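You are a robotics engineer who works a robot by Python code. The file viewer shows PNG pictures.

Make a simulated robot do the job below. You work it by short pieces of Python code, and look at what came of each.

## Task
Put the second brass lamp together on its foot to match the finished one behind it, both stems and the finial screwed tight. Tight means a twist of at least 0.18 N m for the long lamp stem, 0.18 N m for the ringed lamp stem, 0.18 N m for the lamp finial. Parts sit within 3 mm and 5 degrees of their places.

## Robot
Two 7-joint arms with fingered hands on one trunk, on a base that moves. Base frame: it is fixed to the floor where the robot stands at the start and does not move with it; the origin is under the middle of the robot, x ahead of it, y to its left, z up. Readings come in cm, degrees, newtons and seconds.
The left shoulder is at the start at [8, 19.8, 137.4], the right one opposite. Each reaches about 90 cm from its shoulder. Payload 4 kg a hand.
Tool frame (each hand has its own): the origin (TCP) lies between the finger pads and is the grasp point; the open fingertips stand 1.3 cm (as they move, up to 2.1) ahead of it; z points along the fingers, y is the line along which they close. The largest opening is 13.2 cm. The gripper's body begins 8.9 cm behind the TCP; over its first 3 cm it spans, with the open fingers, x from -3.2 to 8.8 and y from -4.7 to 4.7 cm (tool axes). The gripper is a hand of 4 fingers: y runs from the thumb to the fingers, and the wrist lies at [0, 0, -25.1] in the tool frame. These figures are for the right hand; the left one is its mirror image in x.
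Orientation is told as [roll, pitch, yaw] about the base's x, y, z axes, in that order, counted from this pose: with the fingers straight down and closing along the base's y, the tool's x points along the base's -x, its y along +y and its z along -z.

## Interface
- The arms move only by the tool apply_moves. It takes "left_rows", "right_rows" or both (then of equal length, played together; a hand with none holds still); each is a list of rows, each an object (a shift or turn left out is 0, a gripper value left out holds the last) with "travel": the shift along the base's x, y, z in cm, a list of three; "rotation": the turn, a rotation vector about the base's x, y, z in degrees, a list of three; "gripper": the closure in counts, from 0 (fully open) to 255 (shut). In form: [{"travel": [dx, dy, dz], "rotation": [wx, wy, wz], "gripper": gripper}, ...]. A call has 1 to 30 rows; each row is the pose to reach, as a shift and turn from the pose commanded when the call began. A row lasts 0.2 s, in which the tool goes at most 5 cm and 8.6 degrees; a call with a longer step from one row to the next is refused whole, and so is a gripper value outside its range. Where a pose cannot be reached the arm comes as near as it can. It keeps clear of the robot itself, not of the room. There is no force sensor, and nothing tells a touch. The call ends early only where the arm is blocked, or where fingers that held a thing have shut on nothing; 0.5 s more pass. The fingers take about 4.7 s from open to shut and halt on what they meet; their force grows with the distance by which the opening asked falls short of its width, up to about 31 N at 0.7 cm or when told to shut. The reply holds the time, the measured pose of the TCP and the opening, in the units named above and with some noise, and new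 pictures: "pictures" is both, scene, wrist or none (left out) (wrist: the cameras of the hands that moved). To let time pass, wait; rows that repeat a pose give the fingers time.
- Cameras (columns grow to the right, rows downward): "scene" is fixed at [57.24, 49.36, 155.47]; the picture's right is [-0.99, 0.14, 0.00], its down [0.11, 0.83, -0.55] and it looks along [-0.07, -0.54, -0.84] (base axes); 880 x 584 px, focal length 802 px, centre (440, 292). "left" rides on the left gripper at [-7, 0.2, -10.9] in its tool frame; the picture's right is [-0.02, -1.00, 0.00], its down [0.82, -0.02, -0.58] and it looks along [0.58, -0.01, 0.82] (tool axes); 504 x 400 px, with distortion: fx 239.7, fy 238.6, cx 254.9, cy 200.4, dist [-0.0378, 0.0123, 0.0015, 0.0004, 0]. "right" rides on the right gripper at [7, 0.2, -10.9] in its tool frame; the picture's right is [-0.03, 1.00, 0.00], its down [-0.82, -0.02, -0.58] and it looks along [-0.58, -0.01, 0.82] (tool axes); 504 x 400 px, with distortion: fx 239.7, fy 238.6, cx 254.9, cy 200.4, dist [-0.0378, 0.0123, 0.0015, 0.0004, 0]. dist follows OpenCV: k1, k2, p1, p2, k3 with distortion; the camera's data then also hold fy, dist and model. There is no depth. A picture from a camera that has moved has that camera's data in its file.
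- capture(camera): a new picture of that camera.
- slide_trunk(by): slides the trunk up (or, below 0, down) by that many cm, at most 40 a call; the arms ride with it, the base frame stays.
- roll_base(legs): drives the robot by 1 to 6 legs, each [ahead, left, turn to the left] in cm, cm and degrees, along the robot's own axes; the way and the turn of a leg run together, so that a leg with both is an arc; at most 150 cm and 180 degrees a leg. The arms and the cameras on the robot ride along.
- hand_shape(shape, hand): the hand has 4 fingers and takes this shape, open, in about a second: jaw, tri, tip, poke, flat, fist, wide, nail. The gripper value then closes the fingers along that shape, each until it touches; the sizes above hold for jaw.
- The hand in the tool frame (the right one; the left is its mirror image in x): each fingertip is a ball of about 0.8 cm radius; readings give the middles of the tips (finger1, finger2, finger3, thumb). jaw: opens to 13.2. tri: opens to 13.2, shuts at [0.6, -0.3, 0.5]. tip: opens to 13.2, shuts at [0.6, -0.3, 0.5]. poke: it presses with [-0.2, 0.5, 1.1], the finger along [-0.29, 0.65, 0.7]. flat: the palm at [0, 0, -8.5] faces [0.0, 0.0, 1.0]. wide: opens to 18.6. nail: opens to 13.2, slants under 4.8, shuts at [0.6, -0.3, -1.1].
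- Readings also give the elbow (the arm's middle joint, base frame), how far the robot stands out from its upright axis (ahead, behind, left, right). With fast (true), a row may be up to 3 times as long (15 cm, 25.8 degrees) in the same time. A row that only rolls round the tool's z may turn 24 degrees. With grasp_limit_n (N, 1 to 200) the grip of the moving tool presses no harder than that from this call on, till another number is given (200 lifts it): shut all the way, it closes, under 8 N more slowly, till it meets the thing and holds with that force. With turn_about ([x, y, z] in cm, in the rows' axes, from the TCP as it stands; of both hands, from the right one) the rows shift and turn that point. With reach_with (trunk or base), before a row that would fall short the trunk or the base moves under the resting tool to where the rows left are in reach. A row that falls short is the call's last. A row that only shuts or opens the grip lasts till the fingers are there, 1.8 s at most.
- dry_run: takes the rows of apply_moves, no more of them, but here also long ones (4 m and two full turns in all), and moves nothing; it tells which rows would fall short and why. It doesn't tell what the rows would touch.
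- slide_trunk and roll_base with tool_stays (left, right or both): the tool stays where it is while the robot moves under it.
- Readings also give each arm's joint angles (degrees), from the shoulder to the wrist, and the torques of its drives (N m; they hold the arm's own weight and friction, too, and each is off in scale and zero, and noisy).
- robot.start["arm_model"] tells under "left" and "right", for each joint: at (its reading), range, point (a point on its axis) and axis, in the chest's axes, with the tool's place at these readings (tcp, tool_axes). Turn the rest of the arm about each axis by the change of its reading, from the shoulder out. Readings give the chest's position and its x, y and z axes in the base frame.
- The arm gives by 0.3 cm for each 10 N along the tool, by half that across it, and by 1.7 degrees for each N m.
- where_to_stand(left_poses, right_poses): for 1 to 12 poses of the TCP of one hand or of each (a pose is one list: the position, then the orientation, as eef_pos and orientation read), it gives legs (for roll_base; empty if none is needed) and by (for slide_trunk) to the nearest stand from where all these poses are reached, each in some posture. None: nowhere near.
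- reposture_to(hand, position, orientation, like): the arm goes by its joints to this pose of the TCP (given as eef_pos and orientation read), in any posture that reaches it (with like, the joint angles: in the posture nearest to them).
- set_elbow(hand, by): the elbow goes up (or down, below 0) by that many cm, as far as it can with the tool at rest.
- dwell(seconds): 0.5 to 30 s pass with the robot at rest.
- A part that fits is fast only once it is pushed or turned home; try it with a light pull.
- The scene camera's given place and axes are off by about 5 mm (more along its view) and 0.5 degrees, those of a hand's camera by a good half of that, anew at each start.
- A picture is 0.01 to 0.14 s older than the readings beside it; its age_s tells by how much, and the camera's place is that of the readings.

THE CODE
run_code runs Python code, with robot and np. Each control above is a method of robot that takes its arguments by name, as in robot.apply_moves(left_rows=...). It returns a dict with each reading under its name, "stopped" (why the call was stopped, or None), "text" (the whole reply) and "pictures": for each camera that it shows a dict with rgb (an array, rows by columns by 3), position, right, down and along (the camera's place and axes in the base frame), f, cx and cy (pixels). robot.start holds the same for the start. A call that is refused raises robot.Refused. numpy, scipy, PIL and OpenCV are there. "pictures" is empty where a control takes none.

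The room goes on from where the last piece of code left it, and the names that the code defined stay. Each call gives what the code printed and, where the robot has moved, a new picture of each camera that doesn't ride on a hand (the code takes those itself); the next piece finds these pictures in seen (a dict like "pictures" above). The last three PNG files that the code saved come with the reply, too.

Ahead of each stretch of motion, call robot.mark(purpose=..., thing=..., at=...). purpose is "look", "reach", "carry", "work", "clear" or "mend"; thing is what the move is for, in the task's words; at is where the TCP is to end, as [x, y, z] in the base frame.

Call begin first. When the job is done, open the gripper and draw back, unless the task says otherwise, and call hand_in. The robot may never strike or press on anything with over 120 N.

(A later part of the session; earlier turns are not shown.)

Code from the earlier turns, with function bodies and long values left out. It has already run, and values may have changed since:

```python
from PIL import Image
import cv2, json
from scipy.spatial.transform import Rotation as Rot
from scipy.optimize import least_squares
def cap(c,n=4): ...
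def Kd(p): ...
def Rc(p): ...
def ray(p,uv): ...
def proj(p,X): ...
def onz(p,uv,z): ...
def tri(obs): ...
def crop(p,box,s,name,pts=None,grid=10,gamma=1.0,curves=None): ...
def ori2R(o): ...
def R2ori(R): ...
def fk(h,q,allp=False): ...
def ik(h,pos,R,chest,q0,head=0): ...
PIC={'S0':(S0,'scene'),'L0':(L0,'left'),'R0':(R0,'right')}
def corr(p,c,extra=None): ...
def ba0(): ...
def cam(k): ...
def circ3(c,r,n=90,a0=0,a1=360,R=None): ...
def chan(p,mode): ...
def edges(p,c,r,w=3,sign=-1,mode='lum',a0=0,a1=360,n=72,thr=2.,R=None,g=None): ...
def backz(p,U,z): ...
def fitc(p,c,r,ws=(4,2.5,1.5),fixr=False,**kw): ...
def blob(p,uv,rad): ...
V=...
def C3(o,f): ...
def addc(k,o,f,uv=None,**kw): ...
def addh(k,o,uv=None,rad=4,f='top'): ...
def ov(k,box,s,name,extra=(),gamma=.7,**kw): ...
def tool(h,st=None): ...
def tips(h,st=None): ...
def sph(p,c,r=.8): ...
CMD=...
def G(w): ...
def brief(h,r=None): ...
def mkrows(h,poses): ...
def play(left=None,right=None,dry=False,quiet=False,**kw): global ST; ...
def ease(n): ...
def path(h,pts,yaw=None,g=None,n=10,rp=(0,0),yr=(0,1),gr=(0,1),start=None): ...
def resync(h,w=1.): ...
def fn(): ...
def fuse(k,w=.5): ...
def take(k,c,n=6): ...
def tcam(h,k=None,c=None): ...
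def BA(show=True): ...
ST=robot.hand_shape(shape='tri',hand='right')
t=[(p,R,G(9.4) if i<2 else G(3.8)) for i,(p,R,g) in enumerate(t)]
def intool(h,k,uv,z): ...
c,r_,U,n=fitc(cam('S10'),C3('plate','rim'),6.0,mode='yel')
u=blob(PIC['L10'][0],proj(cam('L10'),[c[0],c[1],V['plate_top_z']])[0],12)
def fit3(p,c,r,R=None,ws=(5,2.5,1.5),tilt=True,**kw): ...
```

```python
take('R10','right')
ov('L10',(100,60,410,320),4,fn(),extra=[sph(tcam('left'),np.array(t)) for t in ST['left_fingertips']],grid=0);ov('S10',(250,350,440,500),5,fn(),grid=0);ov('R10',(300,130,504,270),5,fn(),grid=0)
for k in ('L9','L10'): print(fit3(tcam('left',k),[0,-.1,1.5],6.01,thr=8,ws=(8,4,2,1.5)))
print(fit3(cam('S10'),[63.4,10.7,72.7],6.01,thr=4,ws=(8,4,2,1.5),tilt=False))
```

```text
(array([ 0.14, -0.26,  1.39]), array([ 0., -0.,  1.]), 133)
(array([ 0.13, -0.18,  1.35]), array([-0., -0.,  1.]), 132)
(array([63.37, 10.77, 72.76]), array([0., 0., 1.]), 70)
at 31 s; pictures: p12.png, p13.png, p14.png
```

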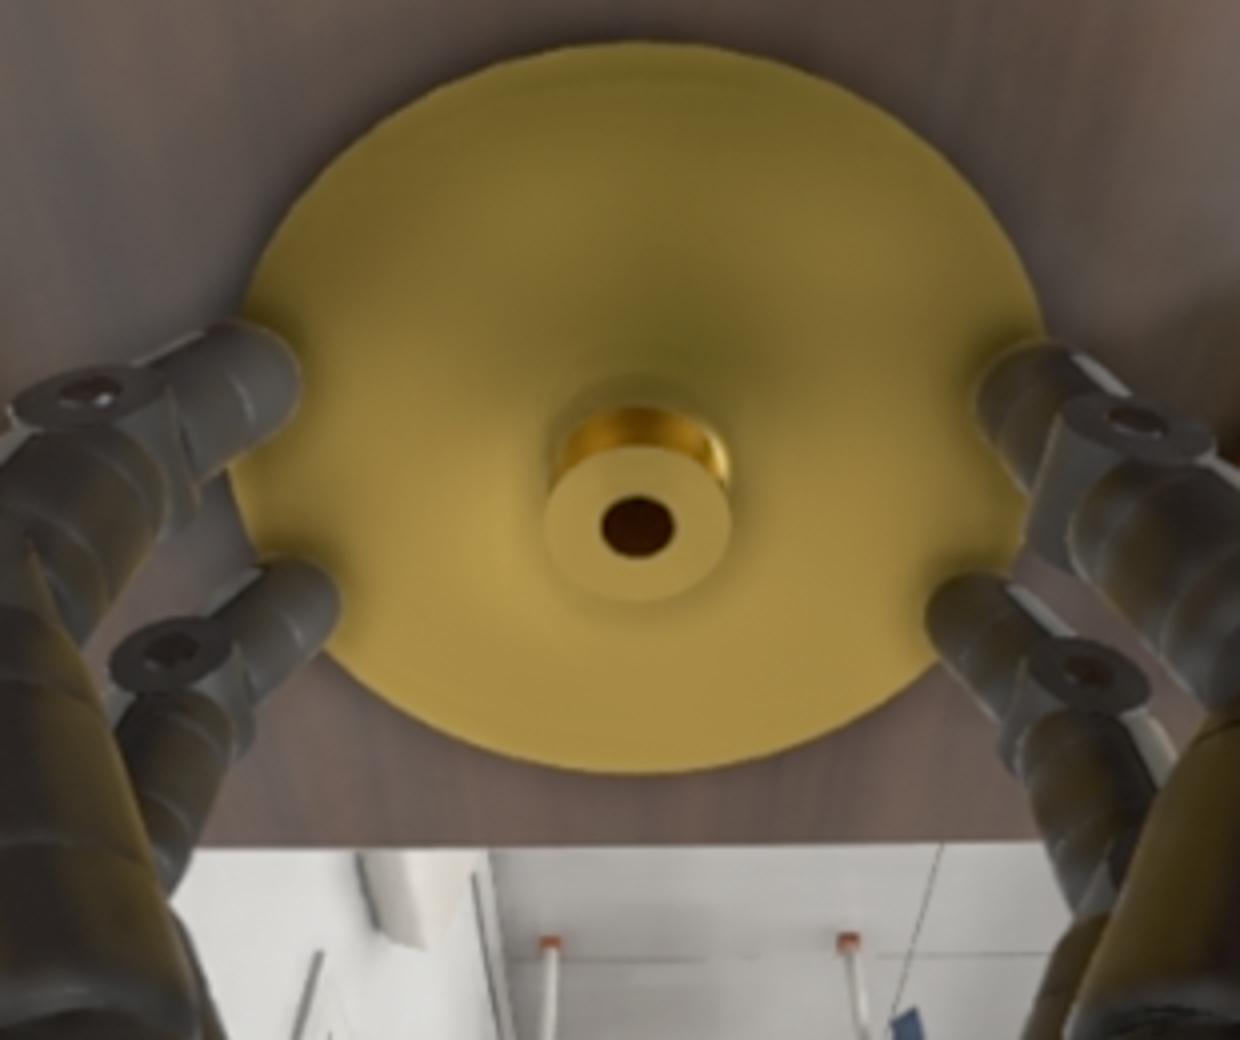

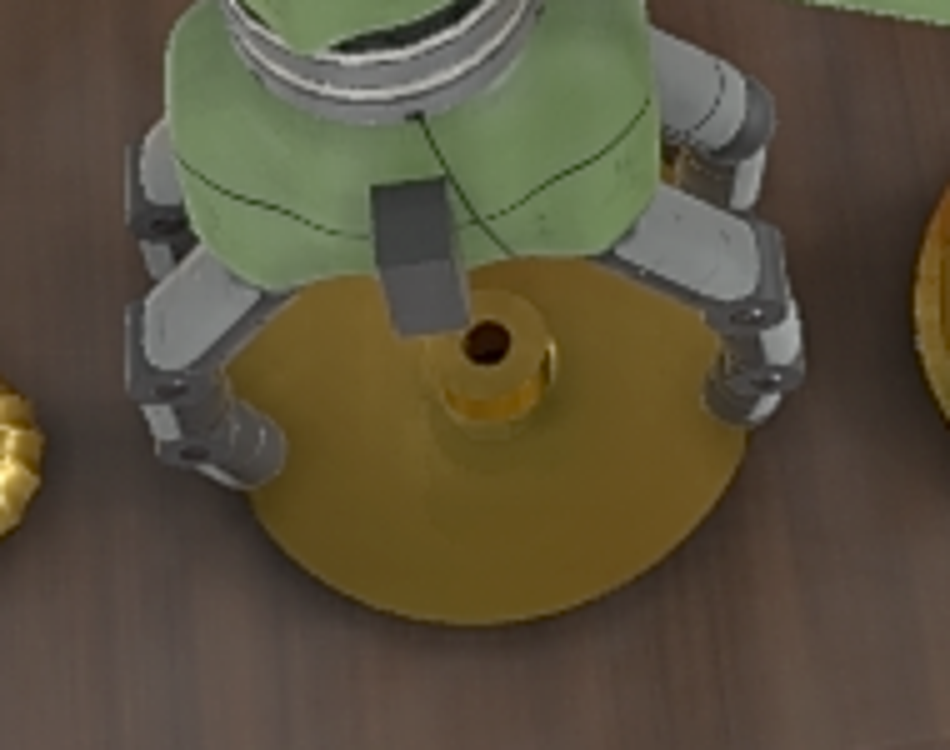

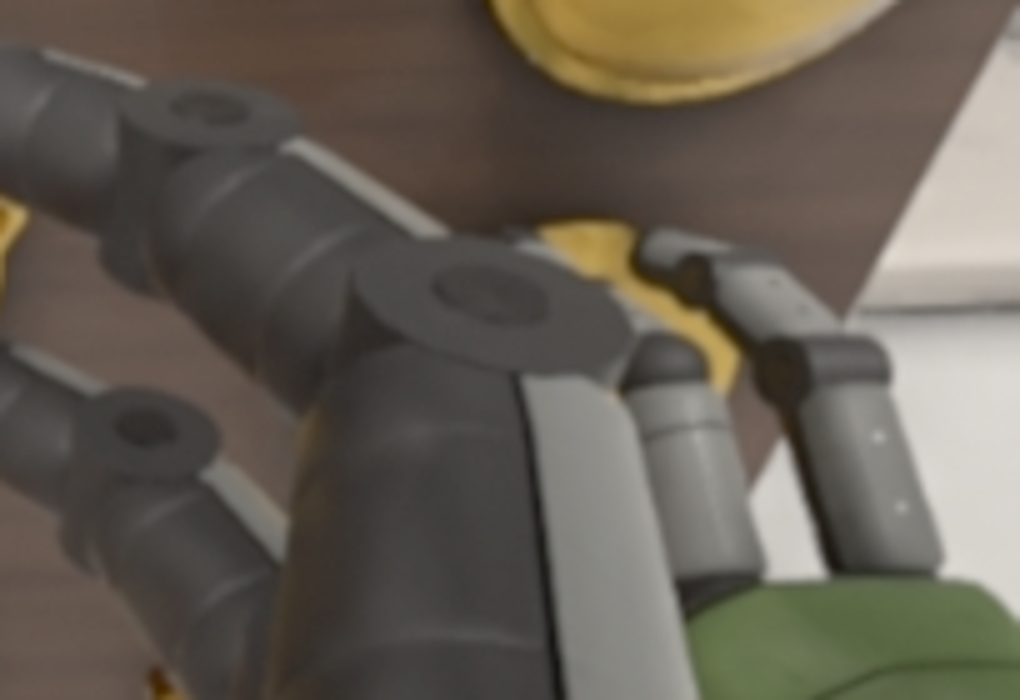

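```python
robot.mark(purpose='mend',thing='lamp drip plate',at=[63.35,12.6,73.65])
R_=CMD['left'][1]; p=CMD['left'][0]
play(left=[(p-[0,0,.1],R_,None),(p-[0,0,.18],R_,None),(p-[0,0,.18],R_,G(11.2))])
t=path('left',[(63.45,10.8,75.4),(63.32,12.6,75.6),(63.3,12.6,74.6)],n=15)
t=[(p,R,None if i<3 else G(3.8)) for i,(p,R,g) in enumerate(t)]
play(left=t)
take('L11','left');take('S11','scene')
print(fit3(tcam('left','L11'),[-1.8,0,2.0],6.01,thr=8,ws=(10,5,2,1.5)))
print(fit3(cam('S11'),[63.4,10.8,72.6],6.01,thr=4,ws=(6,3,2,1.5),tilt=False))
ov('L11',(100,10,410,280),3,fn(),grid=0)
```

```text
t33.1 left stop=None pos [63.53, 10.71, 74.19] cmd [63.52 10.75 74.12] ori [-0.1, 0.0, -90.3] w 11.08 chest [11.89, -0.03, 124.33]
   tips [[-1.8, 6.5, 0.49], [1.81, 6.36, 0.49], [1.83, -6.39, 0.53], [-1.87, -6.42, 0.5]]
   q [-11.7, 3.4, 33.8, 65.3, 46.1, -128.5, 57.4] tq [-0.3, 11.54, 11.46, 5.7, 0.12, 0.07, -0.12]
!! None ["left joints allow a turn about the tool's z of: [230.0, -120.0]"]
t36.4 left stop=None pos [63.33, 12.64, 74.49] cmd [63.3 12.6 74.6] ori [-0.2, 0.0, -90.3] w 3.68 chest [11.9, -0.02, 124.33]
   tips [[-1.82, 2.6, 0.57], [1.76, 2.58, 0.47], [1.83, -2.7, 0.5], [-1.92, -2.8, 0.56]]
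   q [-9.3, 1.8, 35.2, 66.4, 47.0, -130.0, 56.1] tq [-0.17, 11.32, 11.38, 6.1, 0.07, 0.15, -0.11]
!! None ["left joints allow a turn about the tool's z of: [230.0, -120.0]"]
(array([-1.77,  0.07,  1.94]), array([-0.,  0.,  1.]), 127)
(array([63.35, 10.83, 72.53]), array([-0., -0.,  1.]), 62)
at 36 s; pictures: scene, p15.png
```

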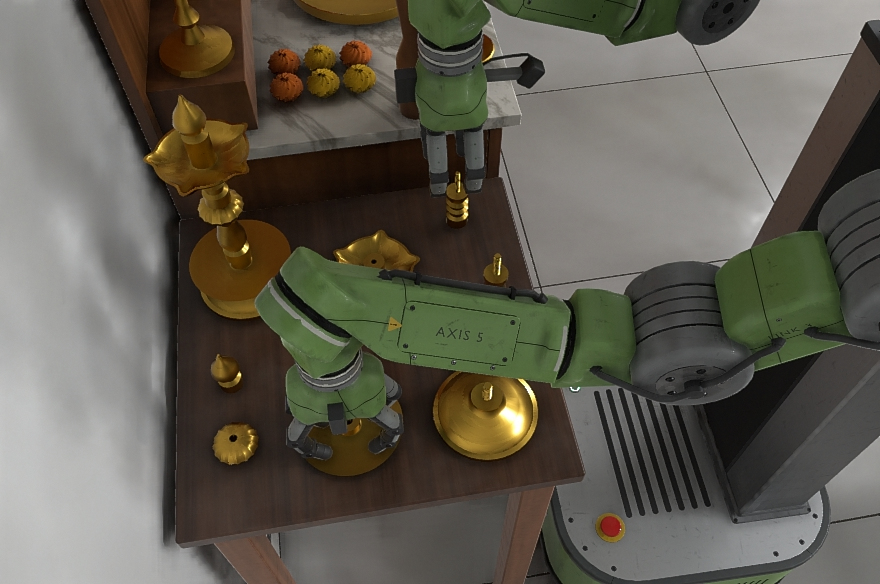

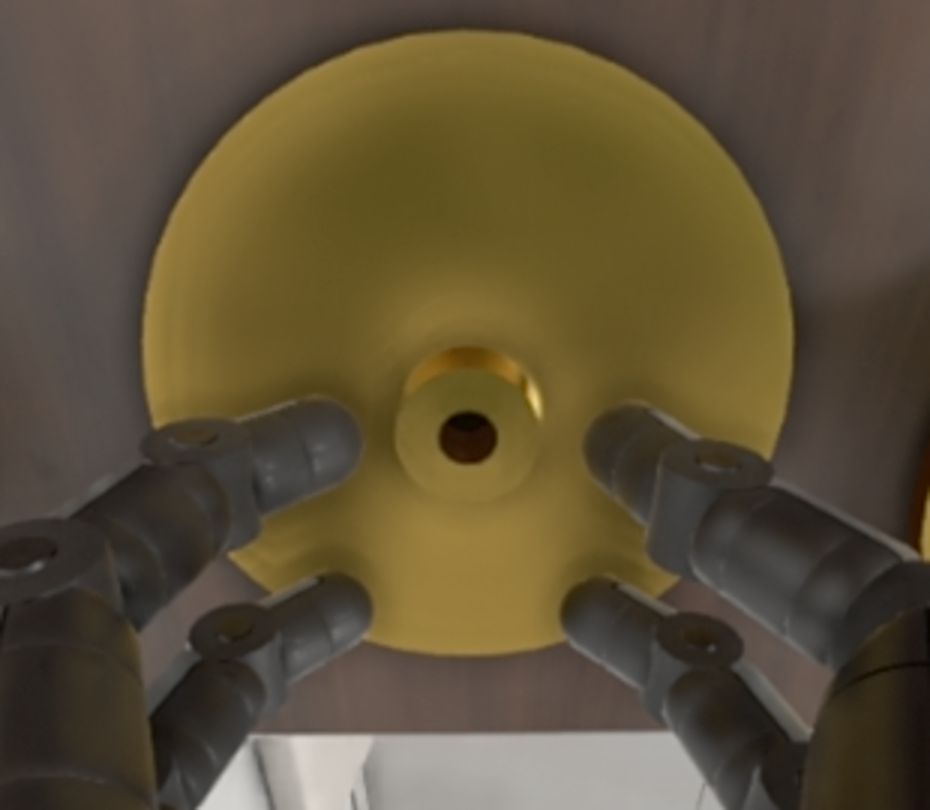

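```python
_play=play
def play(*a,**k):
    import io,contextlib
    b=io.StringIO()
    with contextlib.redirect_stdout(b): r=_play(*a,**k)
    print('\n'.join(l for l in b.getvalue().split('\n') if l and not(l.startswith('!! None') and all('joints allow' in s for s in eval(l[8:])))))
    return r
tg=CMD['left'][0]+[.07,.03,-.85]
robot.mark(purpose='reach',thing='lamp drip plate',at=list(tg))
t=path('left',[tg],n=4); play(left=t+[(t[-1][0],t[-1][1],G(1.85))],grasp_limit_n=200)
take('L12','left');print(fit3(tcam('left','L12'),[-1.8,0,1.1],6.01,thr=8,ws=(10,5,2,1.5)))
ov('L12',(100,10,410,280),3,fn(),grid=0)
if min(abs(ST['left_fingertips'][0][1]),abs(ST['left_fingertips'][3][1]))>1.8:
    robot.mark(purpose='carry',thing='lamp drip plate',at=[V['foot_x'],V['foot_y']+1.8,77.8])
    play(left=path('left',[CMD['left'][0]+[0,0,1.5]],n=4))
    take('L13','left');print(fit3(tcam('left','L13'),[-1.8,0,1.1],6.01,thr=8,ws=(10,5,2,1.5)))
    ov('L13',(100,10,410,280),3,fn(),grid=0)
```

```text
t38.7 left stop=None pos [63.36, 12.66, 73.93] cmd [63.37 12.63 73.75] ori [-0.1, 0.0, -90.2] w 1.64 chest [11.89, -0.02, 124.33]
   tips [[-1.78, 0.47, -0.05], [1.83, 0.59, 0.04], [1.76, -0.57, -0.03], [-1.72, -0.77, 0.09]]
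   q [-9.3, 2.3, 33.9, 66.0, 45.7, -128.1, 54.8] tq [-0.15, 11.24, 11.24, 6.08, 0.26, 0.25, -0.15]
(array([-1.85,  0.03,  2.09]), array([ 0.81, -0.03,  0.59]), 135)
at 39 s; pictures: scene, p16.png
```

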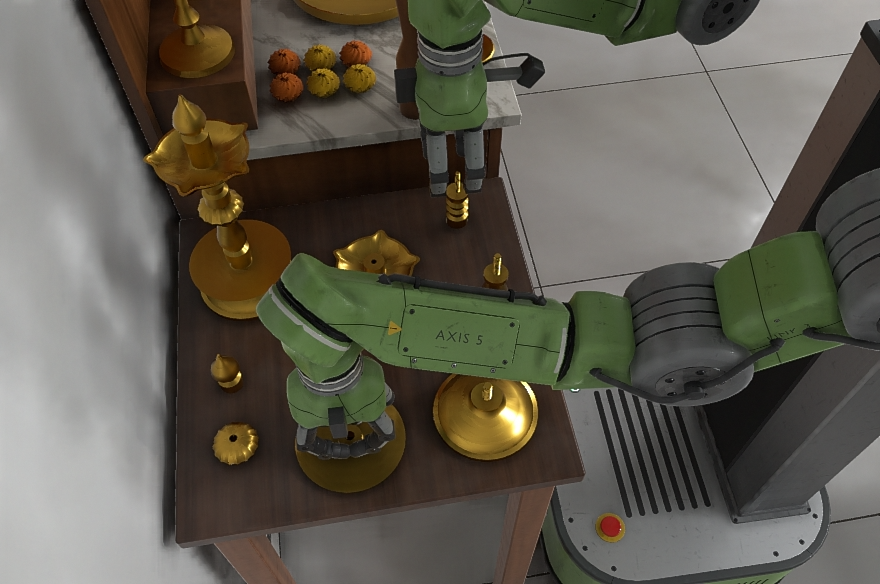

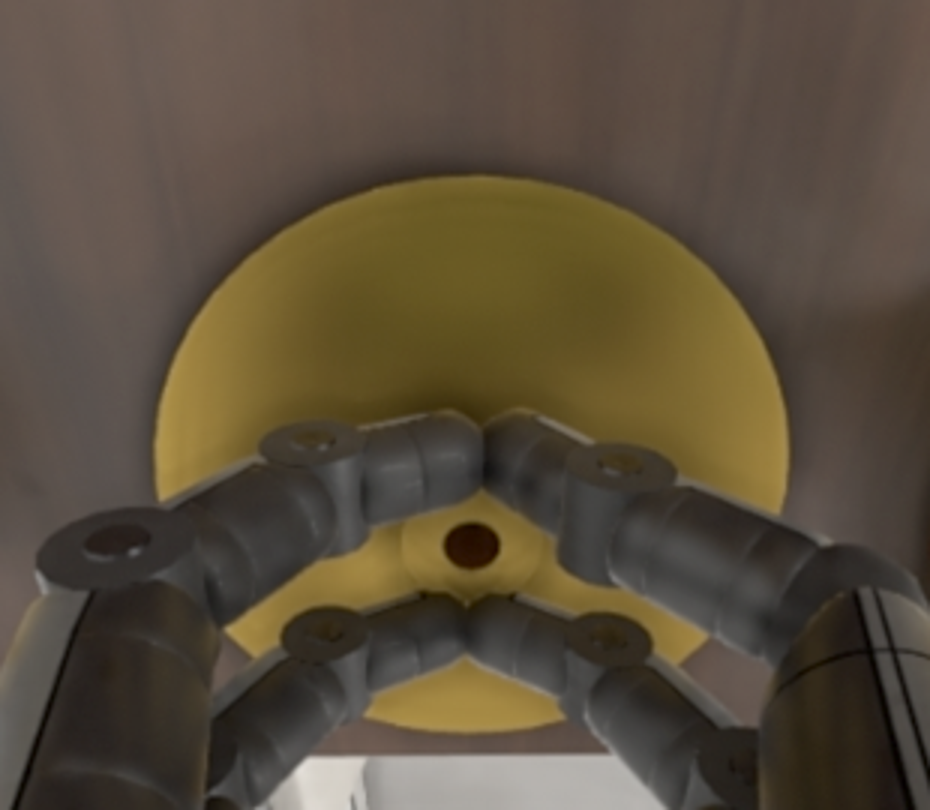

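```python
take('S12','scene')
print(fit3(tcam('left','L12'),[0,0,.8],6.01,thr=8,ws=(10,5,2,1.5)))
print(fit3(cam('S12'),[63.3,12.7,73],6.01,thr=4,ws=(6,3,2,1.5),tilt=False))
print('L5',fit3(tcam('left','L5'),[0,0,1],6.01,thr=8,ws=(10,5,2,1.5)))
print('L6',fit3(tcam('left','L6'),[0,0,2.3],6.01,thr=8,ws=(10,5,2,1.5)))
ov('L12',(180,110,340,250),7,fn(),extra=[sph(tcam('left'),np.array(t)) for t in []],grid=0);ov('S12',(280,370,420,500),7,fn(),grid=0)
print(ST['text'])
```

```text
(array([ 0.02, -0.05,  1.15]), array([-0.,  0.,  1.]), 122)
(array([63.29, 12.67, 72.54]), array([-0.,  0.,  1.]), 108)
L5 (array([-0.02, -0.01,  1.09]), array([-0.,  0.,  1.]), 117)
L6 (array([-0.03, -0.02,  2.33]), array([-0.,  0.,  1.]), 121)
time_s: 38.7
left_eef_pos: [63.36, 12.66, 73.93]
left_orientation: [-0.1, 0.0, -90.2]
left_gripper_width: 1.64
left_shape: jaw
left_fingertips: [[-1.78, 0.47, -0.05], [1.83, 0.59, 0.04], [1.76, -0.57, -0.03], [-1.72, -0.77, 0.09]]
left_joint angles: [-9.3, 2.3, 33.9, 66.0, 45.7, -128.1, 54.8]
left_joint torques: [-0.15, 11.24, 11.24, 6.08, 0.26, 0.25, -0.15]
left_elbow: [33.18, 17.56, 96.07]
right_eef_pos: [49.23, -10.38, 89.26]
right_orientation: [-0.2, 0.1, 0.0]
right_gripper_width: 3.56
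right_shape: tri
right_fingertips: [[1.83, 2.59, 0.54], [-1.75, 2.57, 0.51], [-1.84, -2.57, 0.52], [1.83, -2.59, 0.49]]
right_joint angles: [-17.8, -46.0, 89.9, 74.4, 104.7, 165.0, 32.6]
right_joint torques: [0.38, 6.58, 13.15, 4.59, 0.04, 0.04, 0.02]
right_elbow: [22.04, -19.02, 103.05]
left joints allow a turn about the tool's z of: [230.0, -120.0]
trunk travel left (down, up): [-65.3, 18.7]
robot x, y, heading: [11.52, -0.06, 0.1]
stands out: [57.7, 27.5, 27.6, 30.4]
chest position: [11.89, -0.02, 124.33]
chest axes: [[1.0, 0.0001, -0.0016], [-0.0001, 1.0, 0.0], [0.0016, 0.0, 1.0]]
at 39 s; pictures: p17.png, p18.png
```

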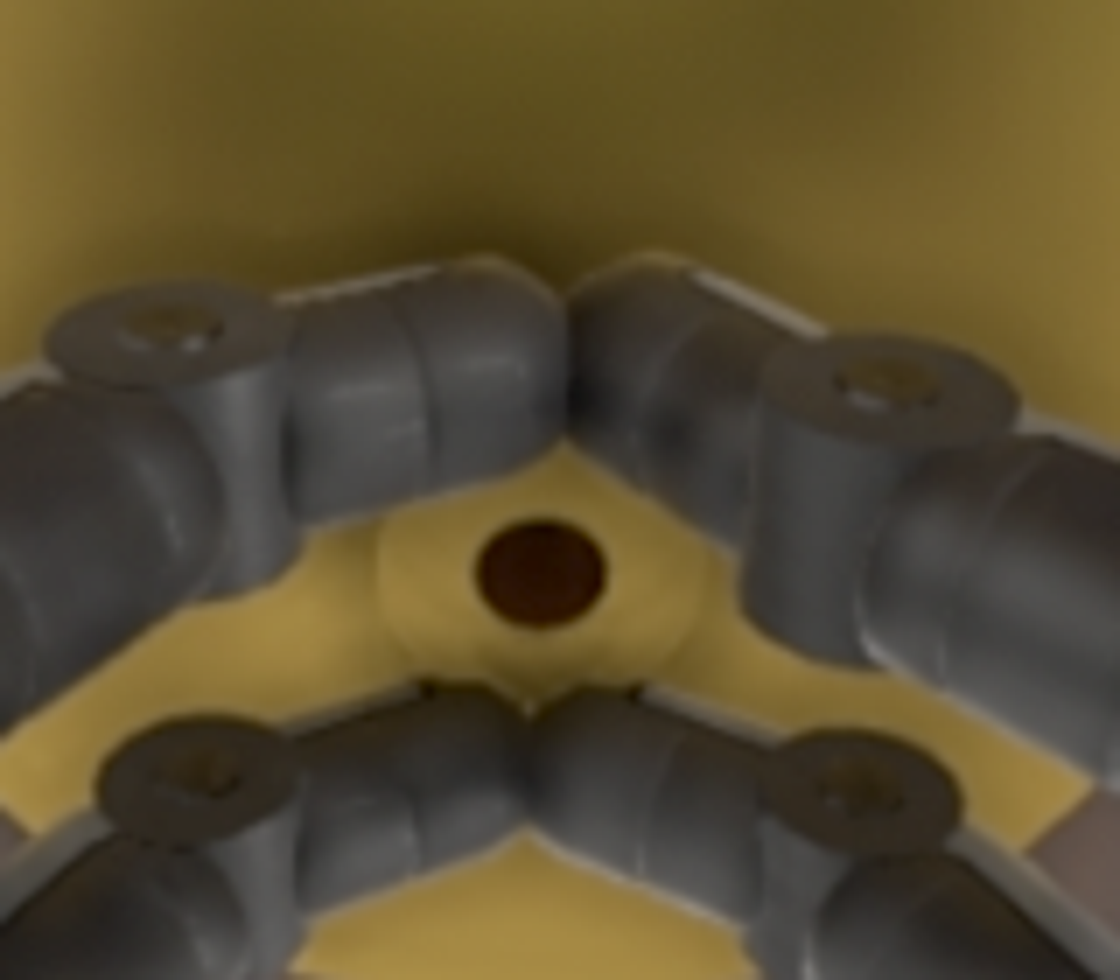

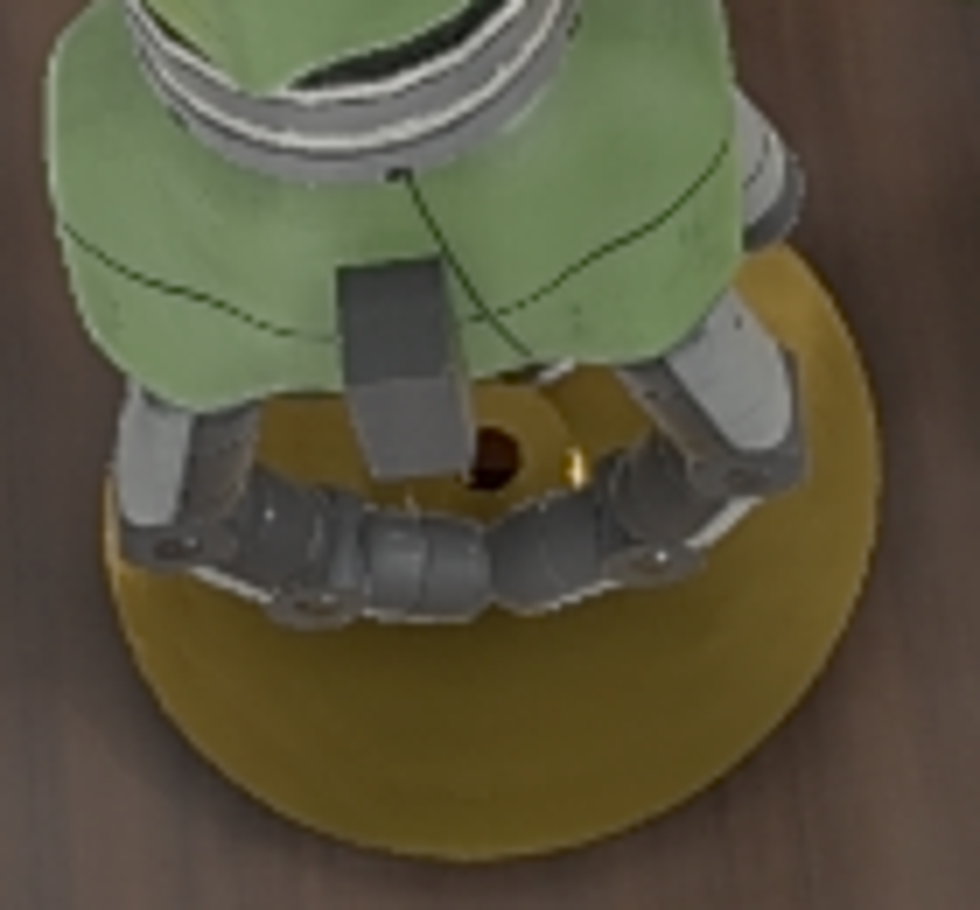

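```python
robot.mark(purpose='mend',thing='lamp drip plate',at=[63.3,12.66,73.25])
R_=CMD['left'][1]; p=CMD['left'][0]
t=[(p+[0,0,.05],R_,G(3.2))]+[(a,b,G(12.6)) for a,b,c in path('left',[(63.3,12.66,75.2),(63.3,12.66,75.2),(63.28,12.66,74.6)],n=20)]
play(left=t,quiet=True)
print(ST['left_gripper_width'])
take('L13','left');c,n,k=fit3(tcam('left','L13'),[0,0,2],6.01,thr=8,ws=(10,5,2,1.5));print(c,n,k)
assert ST['left_gripper_width']>12.3 and np.abs(c[:2]).max()<.4
tg=CMD['left'][0]+CMD['left'][1]@[c[0],c[1],0]; tg[2]=73.25
play(left=path('left',[tg],n=4))
take('L14','left');take('S14','scene')
play(left=[(CMD['left'][0],CMD['left'][1],255)],grasp_limit_n=16)
take('L15','left');take('S15','scene');print(fit3(tcam('left','L15'),[0,0,1.3],6.01,thr=8,ws=(10,5,2,1.5)))
robot.mark(purpose='carry',thing='lamp drip plate',at=[V['foot_x'],V['foot_y'],78.1])
play(left=path('left',[CMD['left'][0]+[0,0,2.0]],n=6))
take('L16','left');take('S16','scene');print(fit3(tcam('left','L16'),[0,0,1.3],6.01,thr=8,ws=(10,5,2,1.5)))
ims=[ov(k,(90,50,420,270),3,None,grid=0) for k in('L14','L15','L16')]
def stack(ims,axis=0):
    Image.fromarray(np.concatenate([np.array(i) for i in ims],axis)).save(fn())
stack(ims)
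```

```text
12.58
[ 0.05 -0.02  1.95] [-0.  0.  1.] 182
t46.1 left stop=None pos [63.27, 12.73, 73.23] cmd [63.26 12.71 73.25] ori [-0.2, 0.0, -90.3] w 12.58 chest [11.9, -0.02, 124.33]
   tips [[-1.79, 7.09, 0.5], [1.81, 6.96, 0.51], [1.89, -7.01, 0.53], [-1.8, -7.07, 0.47]]
   q [-9.2, 2.1, 33.7, 65.7, 45.0, -126.9, 54.0] tq [-0.15, 11.09, 11.29, 6.15, 0.1, 0.16, -0.06]
t47.6 left stop=None pos [63.52, 12.73, 74.07] cmd [63.26 12.71 73.25] ori [0.3, 0.1, -90.3] w 10.0 chest [11.8, -0.04, 124.39]
   tips [[-1.82, 5.02, 0.73], [1.77, 4.98, 0.69], [1.81, -5.38, 0.74], [-1.84, -5.5, 0.66]]
   q [-9.2, 2.2, 34.3, 65.8, 45.5, -127.7, 54.4] tq [-0.52, 5.42, 5.61, 2.48, 0.1, 0.33, -0.08]
(array([-0.02, -0.23,  1.38]), array([-0., -0.,  1.]), 135)
t49.1 left stop=None pos [63.29, 12.78, 75.31] cmd [63.26 12.71 75.25] ori [-0.1, 0.0, -90.3] w 9.17 chest [12.07, -0.03, 124.37]
   tips [[-1.81, 5.12, 0.7], [1.77, 4.98, 0.69], [1.83, -5.44, 0.63], [-1.95, -5.44, 0.61]]
   q [-9.2, 0.9, 37.2, 66.1, 47.9, -131.3, 56.8] tq [-0.28, 12.81, 13.0, 7.05, 0.14, 0.05, -0.06]
(array([-0.02, -0.22,  1.32]), array([-0.01, -0.01,  1.  ]), 107)
at 49 s; pictures: scene, p19.png
```

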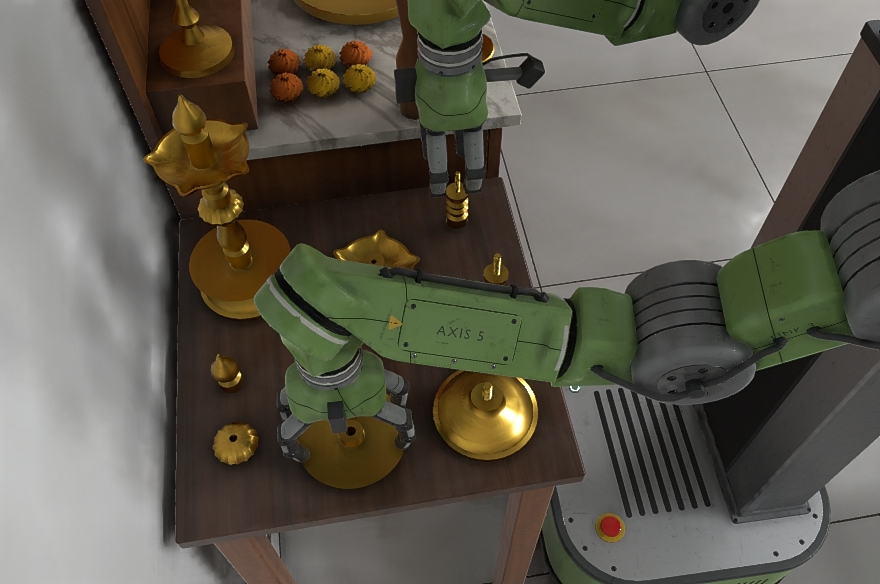

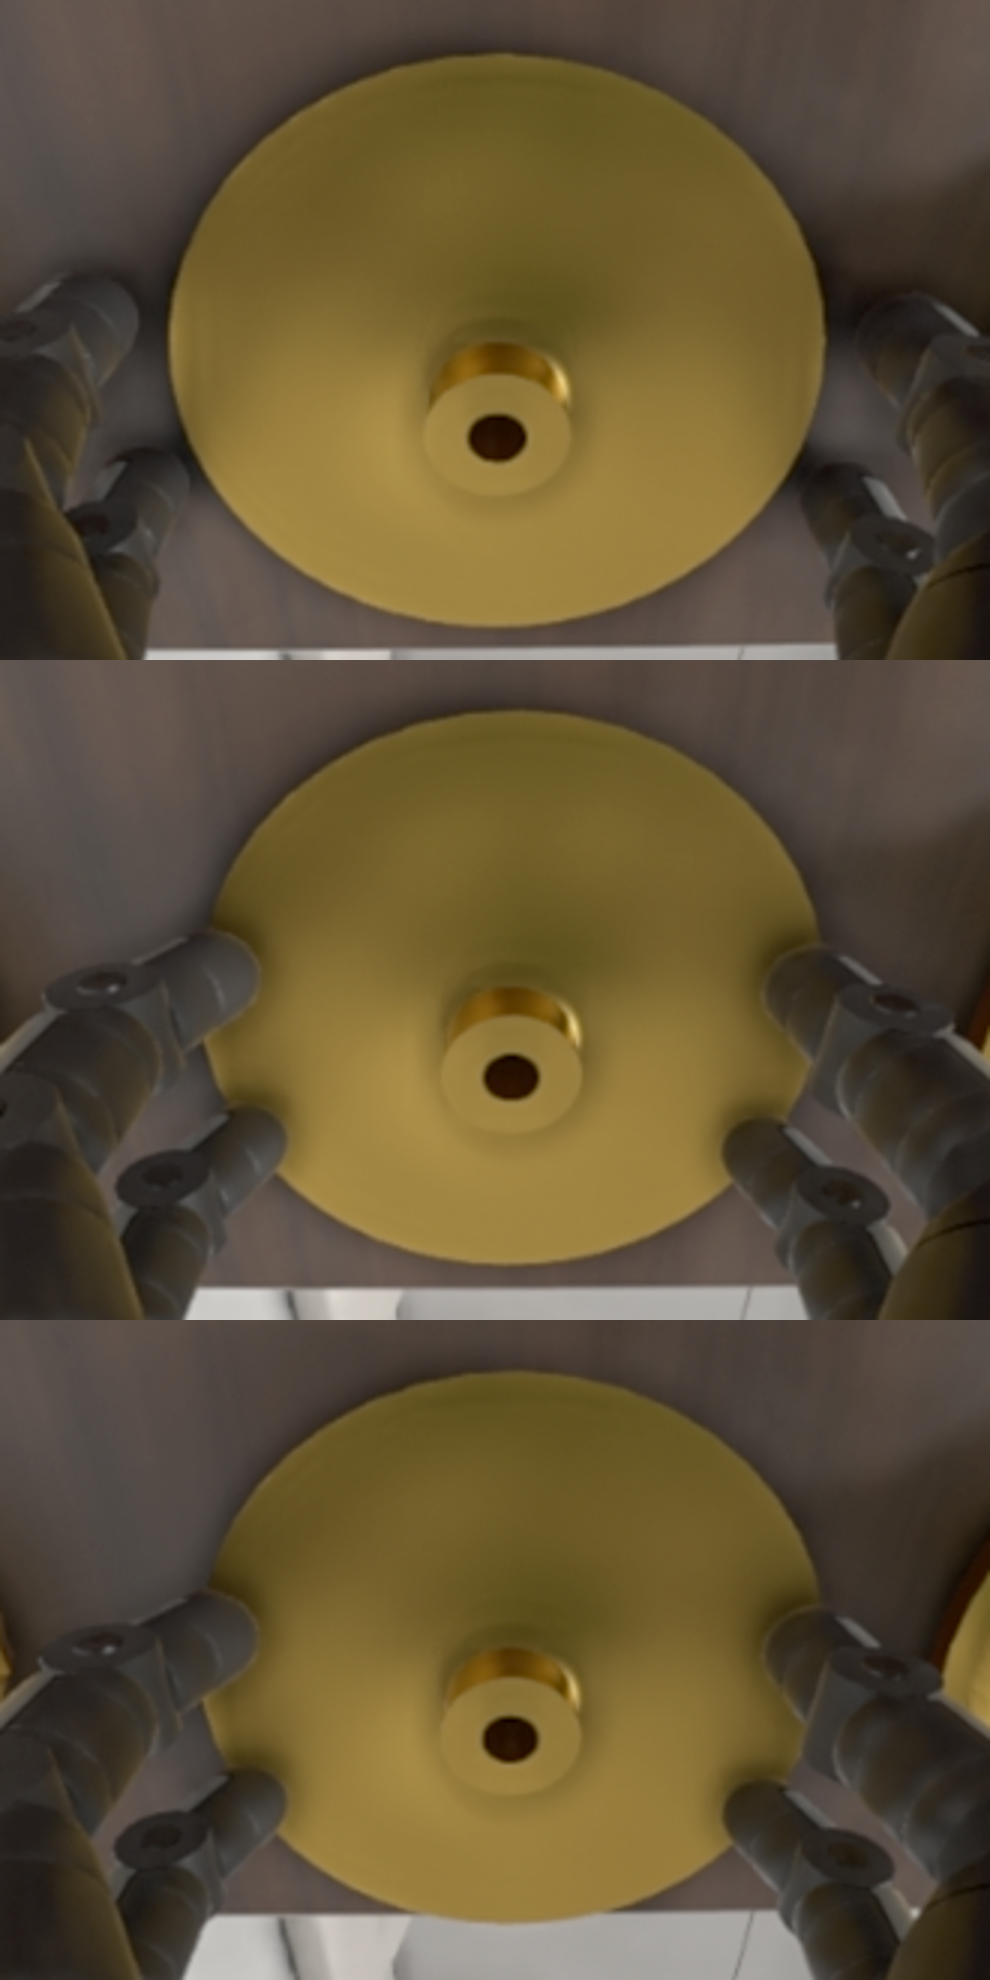

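```python
def axz(k,o,uv):
    oo,v=ray(cam(k),uv); d=np.array([V[o+'_x'],V[o+'_y']])-oo[:2]; t=d@v[:2]/(v[:2]@v[:2]); return oo+t*v
print(axz('L3','foot',(485.2,217.5)),axz('R2','foot',(495.5,113.5)),axz('L0','foot',(390.5,17.7)),axz('L1','long',(474,180.5)),axz('R2','long',(375.5,85)),axz('S0','ring',(457.3,172.5)))
off=CMD['left'][1]@[-.02,-.22,0]
tg=np.array([V['foot_x'],V['foot_y'],80.9])-off
t=path('left',[(63.2,12.7,84.5),(60,12.4,84),(tg[0],tg[1],83.5),tg],n=20)
print(np.array([a for a,_,_ in t]))
play(left=t)
take('L17','left');take('S17','scene');take('R17','right')
def heldcirc(k,h,c0,r,**kw):
    c,n,m=fit3(tcam(h,k),c0,r,**kw); t,R=tool(h,PIC[k][0]['st']); tf=t+PIC[k][0]['d']/2
    print('in hand',c,np.round(n,3),m,'world(eef)',t+R@c,'fused',tf+R@c,'cmd',CMD[h][0]+CMD[h][1]@c); return c,n
c,n=heldcirc('L17','left',[0,-.2,1.3],6.01,thr=8,a0=0,a1=360)
zr=ST['left_eef_pos'][2]-c[2]
for k in('S17','R17'):
    a=fitc(cam(k),[V['foot_x'],V['foot_y'],zr],6.01,fixr=True,sign=0,ws=(3,2,1.2)); print(k,a[0],a[1],len(a[2]))
    crop(PIC[k][0],(410,320,560,480) if k[0]=='S' else (370,0,504,180),6,fn(),pts=a[2],grid=0,gamma=.7)
ov('L17',(90,40,420,290),3,fn(),extra=[circ3(C3('foot','rim'),5.81)],grid=0)
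```

```text
[48.2  11.34 78.69] [48.13 11.37 78.54] [48.23 11.35 78.65] [45.06 -2.1  82.65] [44.99 -2.07 82.89] [ 47.35 -16.28  81.03]
[[63.26 12.71 75.52]
 [63.24 12.71 76.24]
 [63.17 12.7  77.29]
 [63.01 12.68 78.51]
 [62.7  12.66 79.74]
 [62.17 12.61 80.88]
 [61.39 12.53 81.83]
 [60.31 12.44 82.54]
 [58.96 12.31 83.02]
 [57.39 12.17 83.26]
 [55.67 12.02 83.3 ]
 [53.94 11.86 83.18]
 [52.31 11.72 82.94]
 [50.92 11.59 82.62]
 [49.83 11.49 82.24]
 [49.09 11.43 81.85]
 [48.66 11.39 81.49]
 [48.48 11.37 81.18]
 [48.43 11.37 80.97]
 [48.42 11.37 80.9 ]]
t53.6 left stop=None pos [48.54, 11.46, 81.01] cmd [48.42 11.37 80.9 ] ori [-0.1, 0.0, -90.3] w 9.17 chest [11.97, 0.01, 124.68]
   tips [[-1.81, 5.12, 0.7], [1.77, 4.98, 0.69], [1.83, -5.44, 0.63], [-1.95, -5.44, 0.61]]
   q [-16.3, -39.4, 66.2, 84.8, 58.4, -145.8, 74.5] tq [-0.32, 5.21, 11.65, 7.19, 0.07, 0.2, -0.12]
in hand [-0.01 -0.22  1.38] [-0.01 -0.01  1.  ] 96 world(eef) [48.32 11.45 79.63] fused [48.23 11.47 79.55] cmd [48.2  11.36 79.52]
S17 [48.22 11.38 79.63] 6.006381078244201 28
R17 [48.21 11.32 79.63] 5.891724367949087 21
at 54 s; pictures: scene, p20.png, p21.png, p22.png
```

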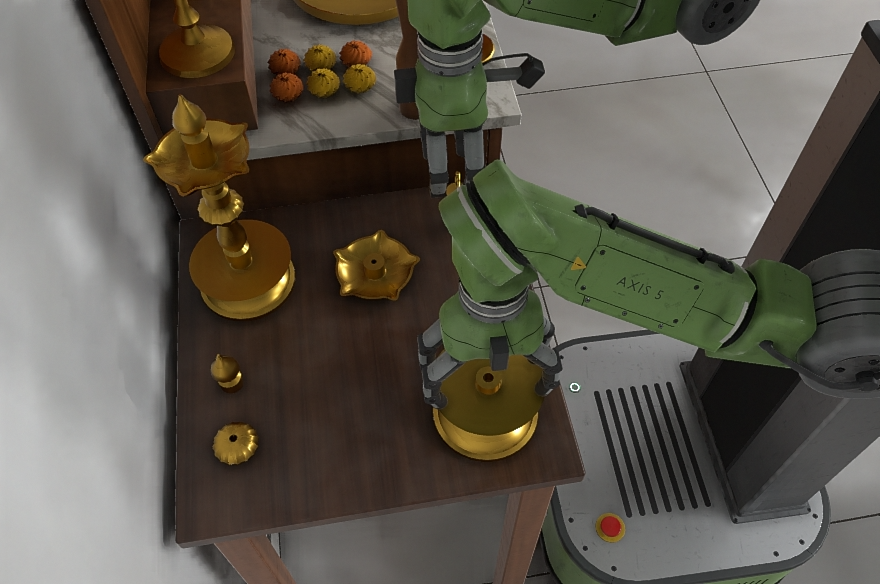

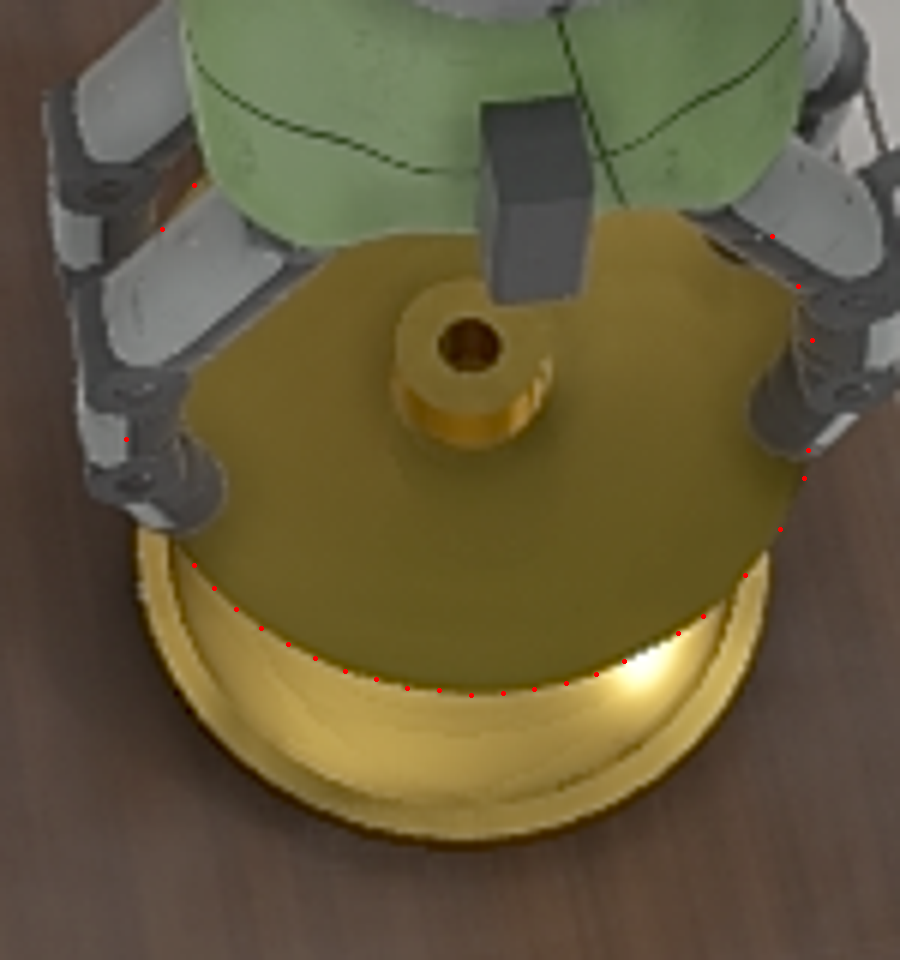

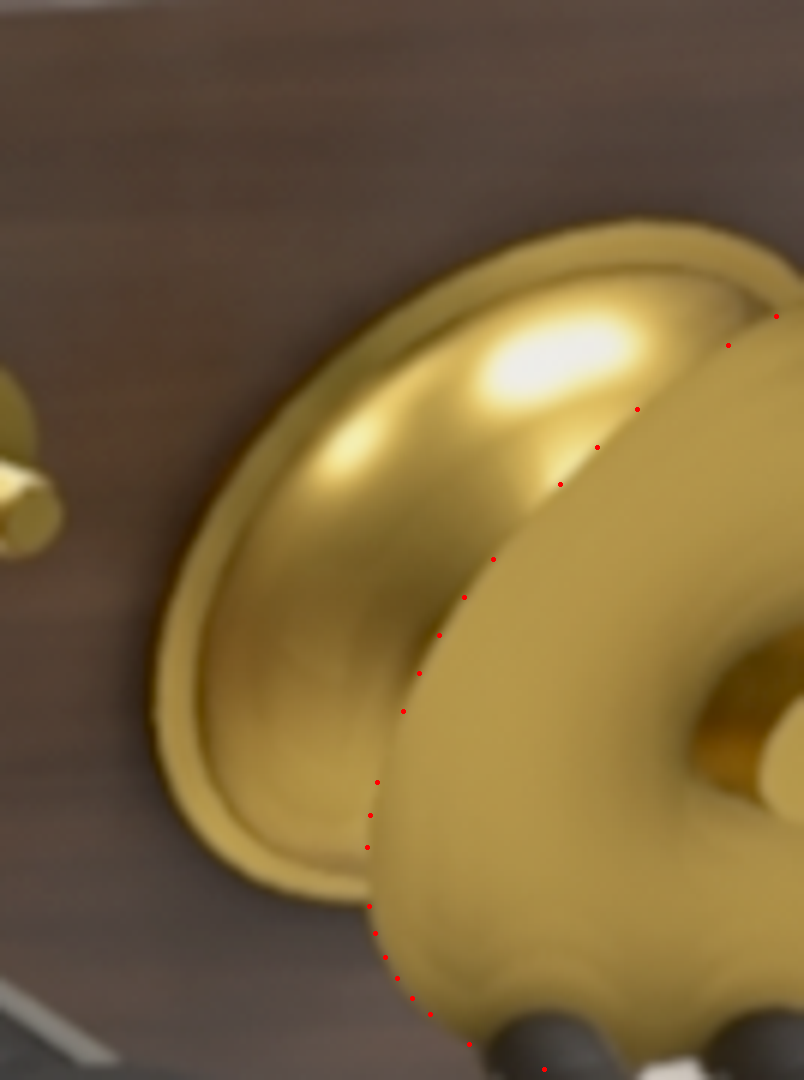

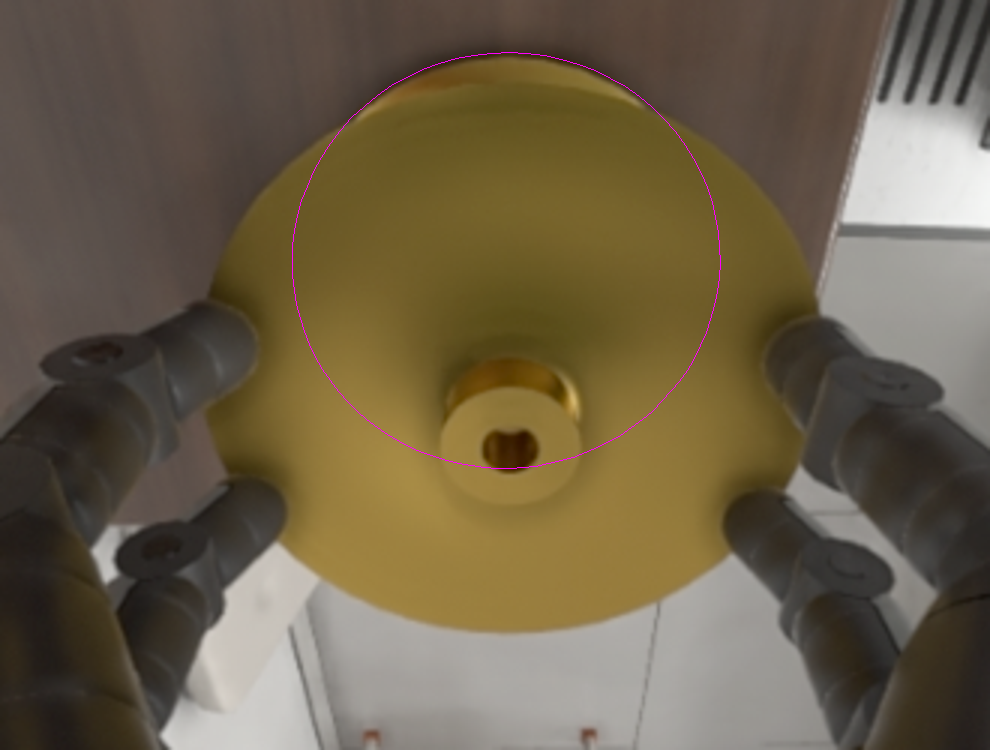

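```python
u=blob(PIC['S17'][0],(487.8,377),6.5); hc=onz(cam('S17'),u,79.55+.87); print(u,hc)
a=fitc(cam('L17'),C3('foot','rim'),5.81,fixr=True,a0=235,a1=305,ws=(3,2,1.2));print(a[0],a[1])
d=np.clip(np.array([V['foot_x'],V['foot_y']])-hc[:2],-.12,.12)*.7; print(d)
p=CMD['left'][0]+[d[0],d[1],0]
play(left=path('left',[p,p-[0,0,.3],p-[0,0,1.2]],n=7))
take('L18','left');take('S18','scene')
c,n=heldcirc('L18','left',[0,-.2,1.3],6.01,thr=8)
stack([ov('L18',(215,150,305,230),8,None,grid=0),ov('S18',(443,340,533,420),8,None,grid=0)],1)
```

```text
[487.88 377.14] [48.2  11.34 80.42]
[48.2  11.46 72.71] 5.812953298832311
[0. 0.]
t55.4 left stop=None pos [48.42, 11.37, 79.91] cmd [48.43 11.37 79.7 ] ori [-0.1, 0.0, -90.3] w 9.17 chest [11.97, 0.01, 124.68]
   tips [[-1.81, 5.12, 0.7], [1.77, 4.98, 0.69], [1.83, -5.44, 0.63], [-1.95, -5.44, 0.61]]
   q [-16.4, -38.3, 63.2, 85.5, 56.2, -143.0, 72.3] tq [-0.05, 5.5, 11.15, 6.8, 0.02, 0.15, 0.01]
in hand [-0.01 -0.22  1.39] [-0.01 -0.01  1.  ] 98 world(eef) [48.2  11.36 78.52] fused [48.18 11.36 78.39] cmd [48.2  11.36 78.31]
at 55 s; pictures: scene, p23.png
```

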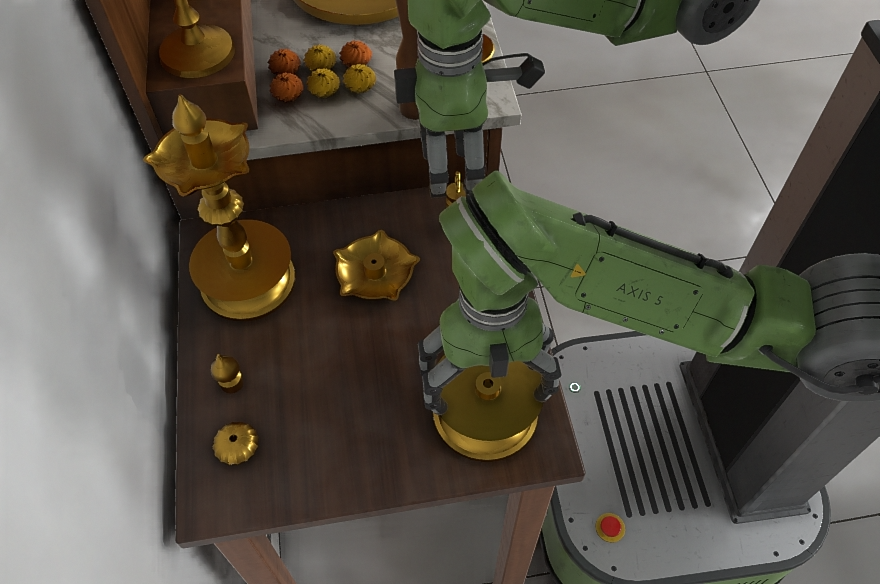

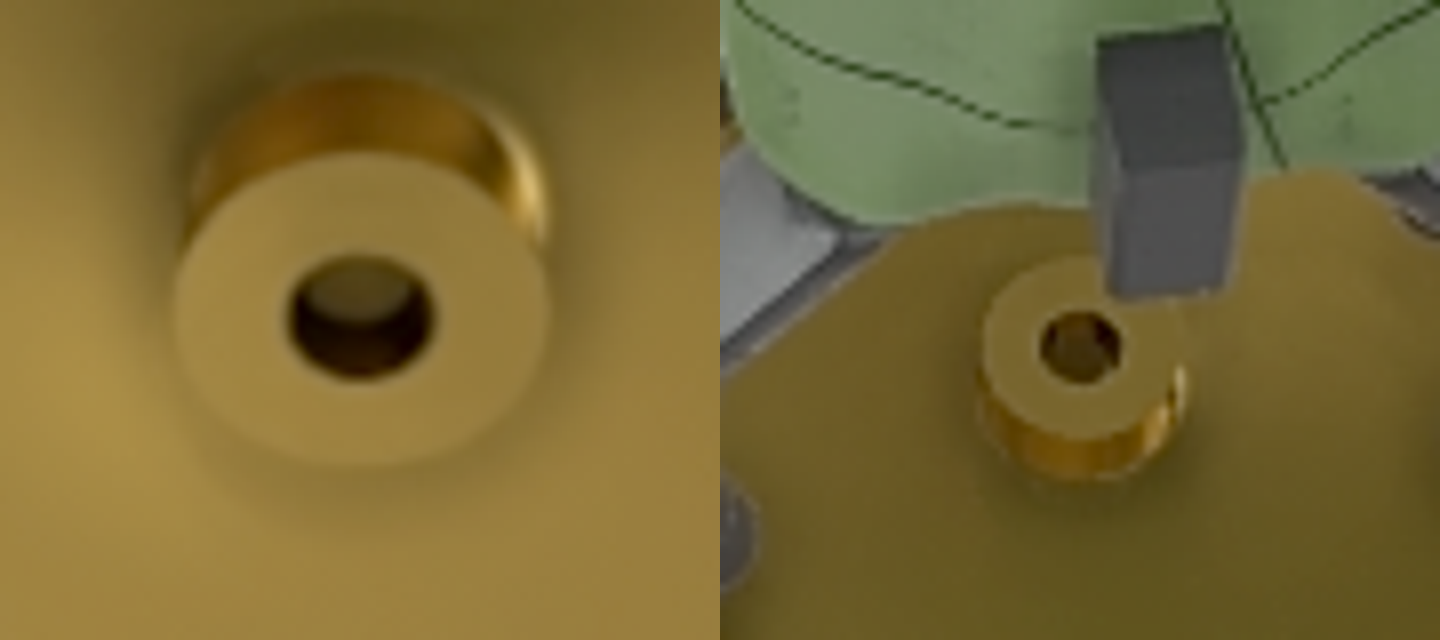

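```python
play(left=path('left',[CMD['left'][0]-[0,0,1.62]],n=6))
take('L19','left');c,n=heldcirc('L19','left',[0,-.2,1.3],6.01,thr=8)
robot.mark(purpose='clear',thing='lamp drip plate',at=[39,31,86])
play(left=[(CMD['left'][0],CMD['left'][1],G(12.9))],grasp_limit_n=200)
take('L20','left');c,n=heldcirc('L20','left',[0,-.2,1.3],6.01,thr=8)
assert ST['left_gripper_width']>12.5
play(left=path('left',[(48.4,11.4,85),(48,14,87),(39,31,86)],yaw=-75,n=14))
take('S21','scene');take('R21','right');take('L21','left')
ov('S21',(410,320,560,480),6,fn(),grid=0,extra=[circ3([V['foot_x'],V['foot_y'],76.77],6.01),circ3(C3('foot','rim'),5.81)])
crop(PIC['R21'][0],(100,0,504,260),4,fn(),grid=0,gamma=.7,curves=[proj(tcam('right'),sph(tcam('right'),np.array(t))) for t in ST['right_fingertips']])
```

```text
t56.7 left stop=None pos [48.55, 11.46, 78.22] cmd [48.43 11.37 78.08] ori [-0.1, 0.0, -90.3] w 9.17 chest [11.97, 0.01, 124.68]
   tips [[-1.81, 5.12, 0.7], [1.77, 4.98, 0.69], [1.83, -5.44, 0.63], [-1.95, -5.44, 0.61]]
   q [-16.2, -36.9, 59.7, 85.7, 53.5, -139.3, 69.4] tq [-0.01, 4.9, 10.56, 6.1, 0.03, 0.19, -0.14]
in hand [-0.02 -0.22  1.35] [-0.01 -0.01  1.  ] 98 world(eef) [48.33 11.45 76.87] fused [48.3  11.45 76.82] cmd [48.21 11.36 76.73]
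t58.1 left stop=None pos [48.33, 11.47, 78.24] cmd [48.43 11.37 78.08] ori [-0.1, 0.0, -90.3] w 12.81 chest [11.96, 0.0, 124.68]
   tips [[-1.71, 7.16, 0.47], [1.8, 7.3, 0.48], [1.82, -7.33, 0.45], [-1.92, -7.25, 0.5]]
   q [-16.2, -36.8, 59.6, 85.7, 53.5, -139.3, 69.4] tq [-0.35, 4.52, 10.08, 5.83, 0.13, 0.06, -0.13]
in hand [-0.04 -0.21  1.32] [-0.01  0.01  1.  ] 154 world(eef) [48.12 11.43 76.92] fused [48.19 11.44 76.83] cmd [48.22 11.34 76.76]
t60.6 left stop=None pos [43.6, 22.12, 86.2] cmd [39. 31. 86.] ori [0.2, -0.1, -78.4] w 12.8 chest [11.78, 0.03, 124.6]
   tips [[-1.71, 7.16, 0.47], [1.8, 7.3, 0.48], [1.78, -7.17, 0.53], [-1.92, -7.25, 0.5]]
   q [5.7, -59.6, 79.9, 95.1, 65.4, -154.2, 71.3] tq [-0.34, 0.98, 9.49, 5.95, 0.08, 0.09, -0.03]
!! None ["left hand out of reach, approached as far as the arm can: row 10 (row 10: the arm would meet the robot's body; short by 0.4 cm and 0.0 degrees)", "left joints allow a turn about the tool's z of: [250.0, -10.0]"]
at 61 s; pictures: scene, p24.png, p25.png
```

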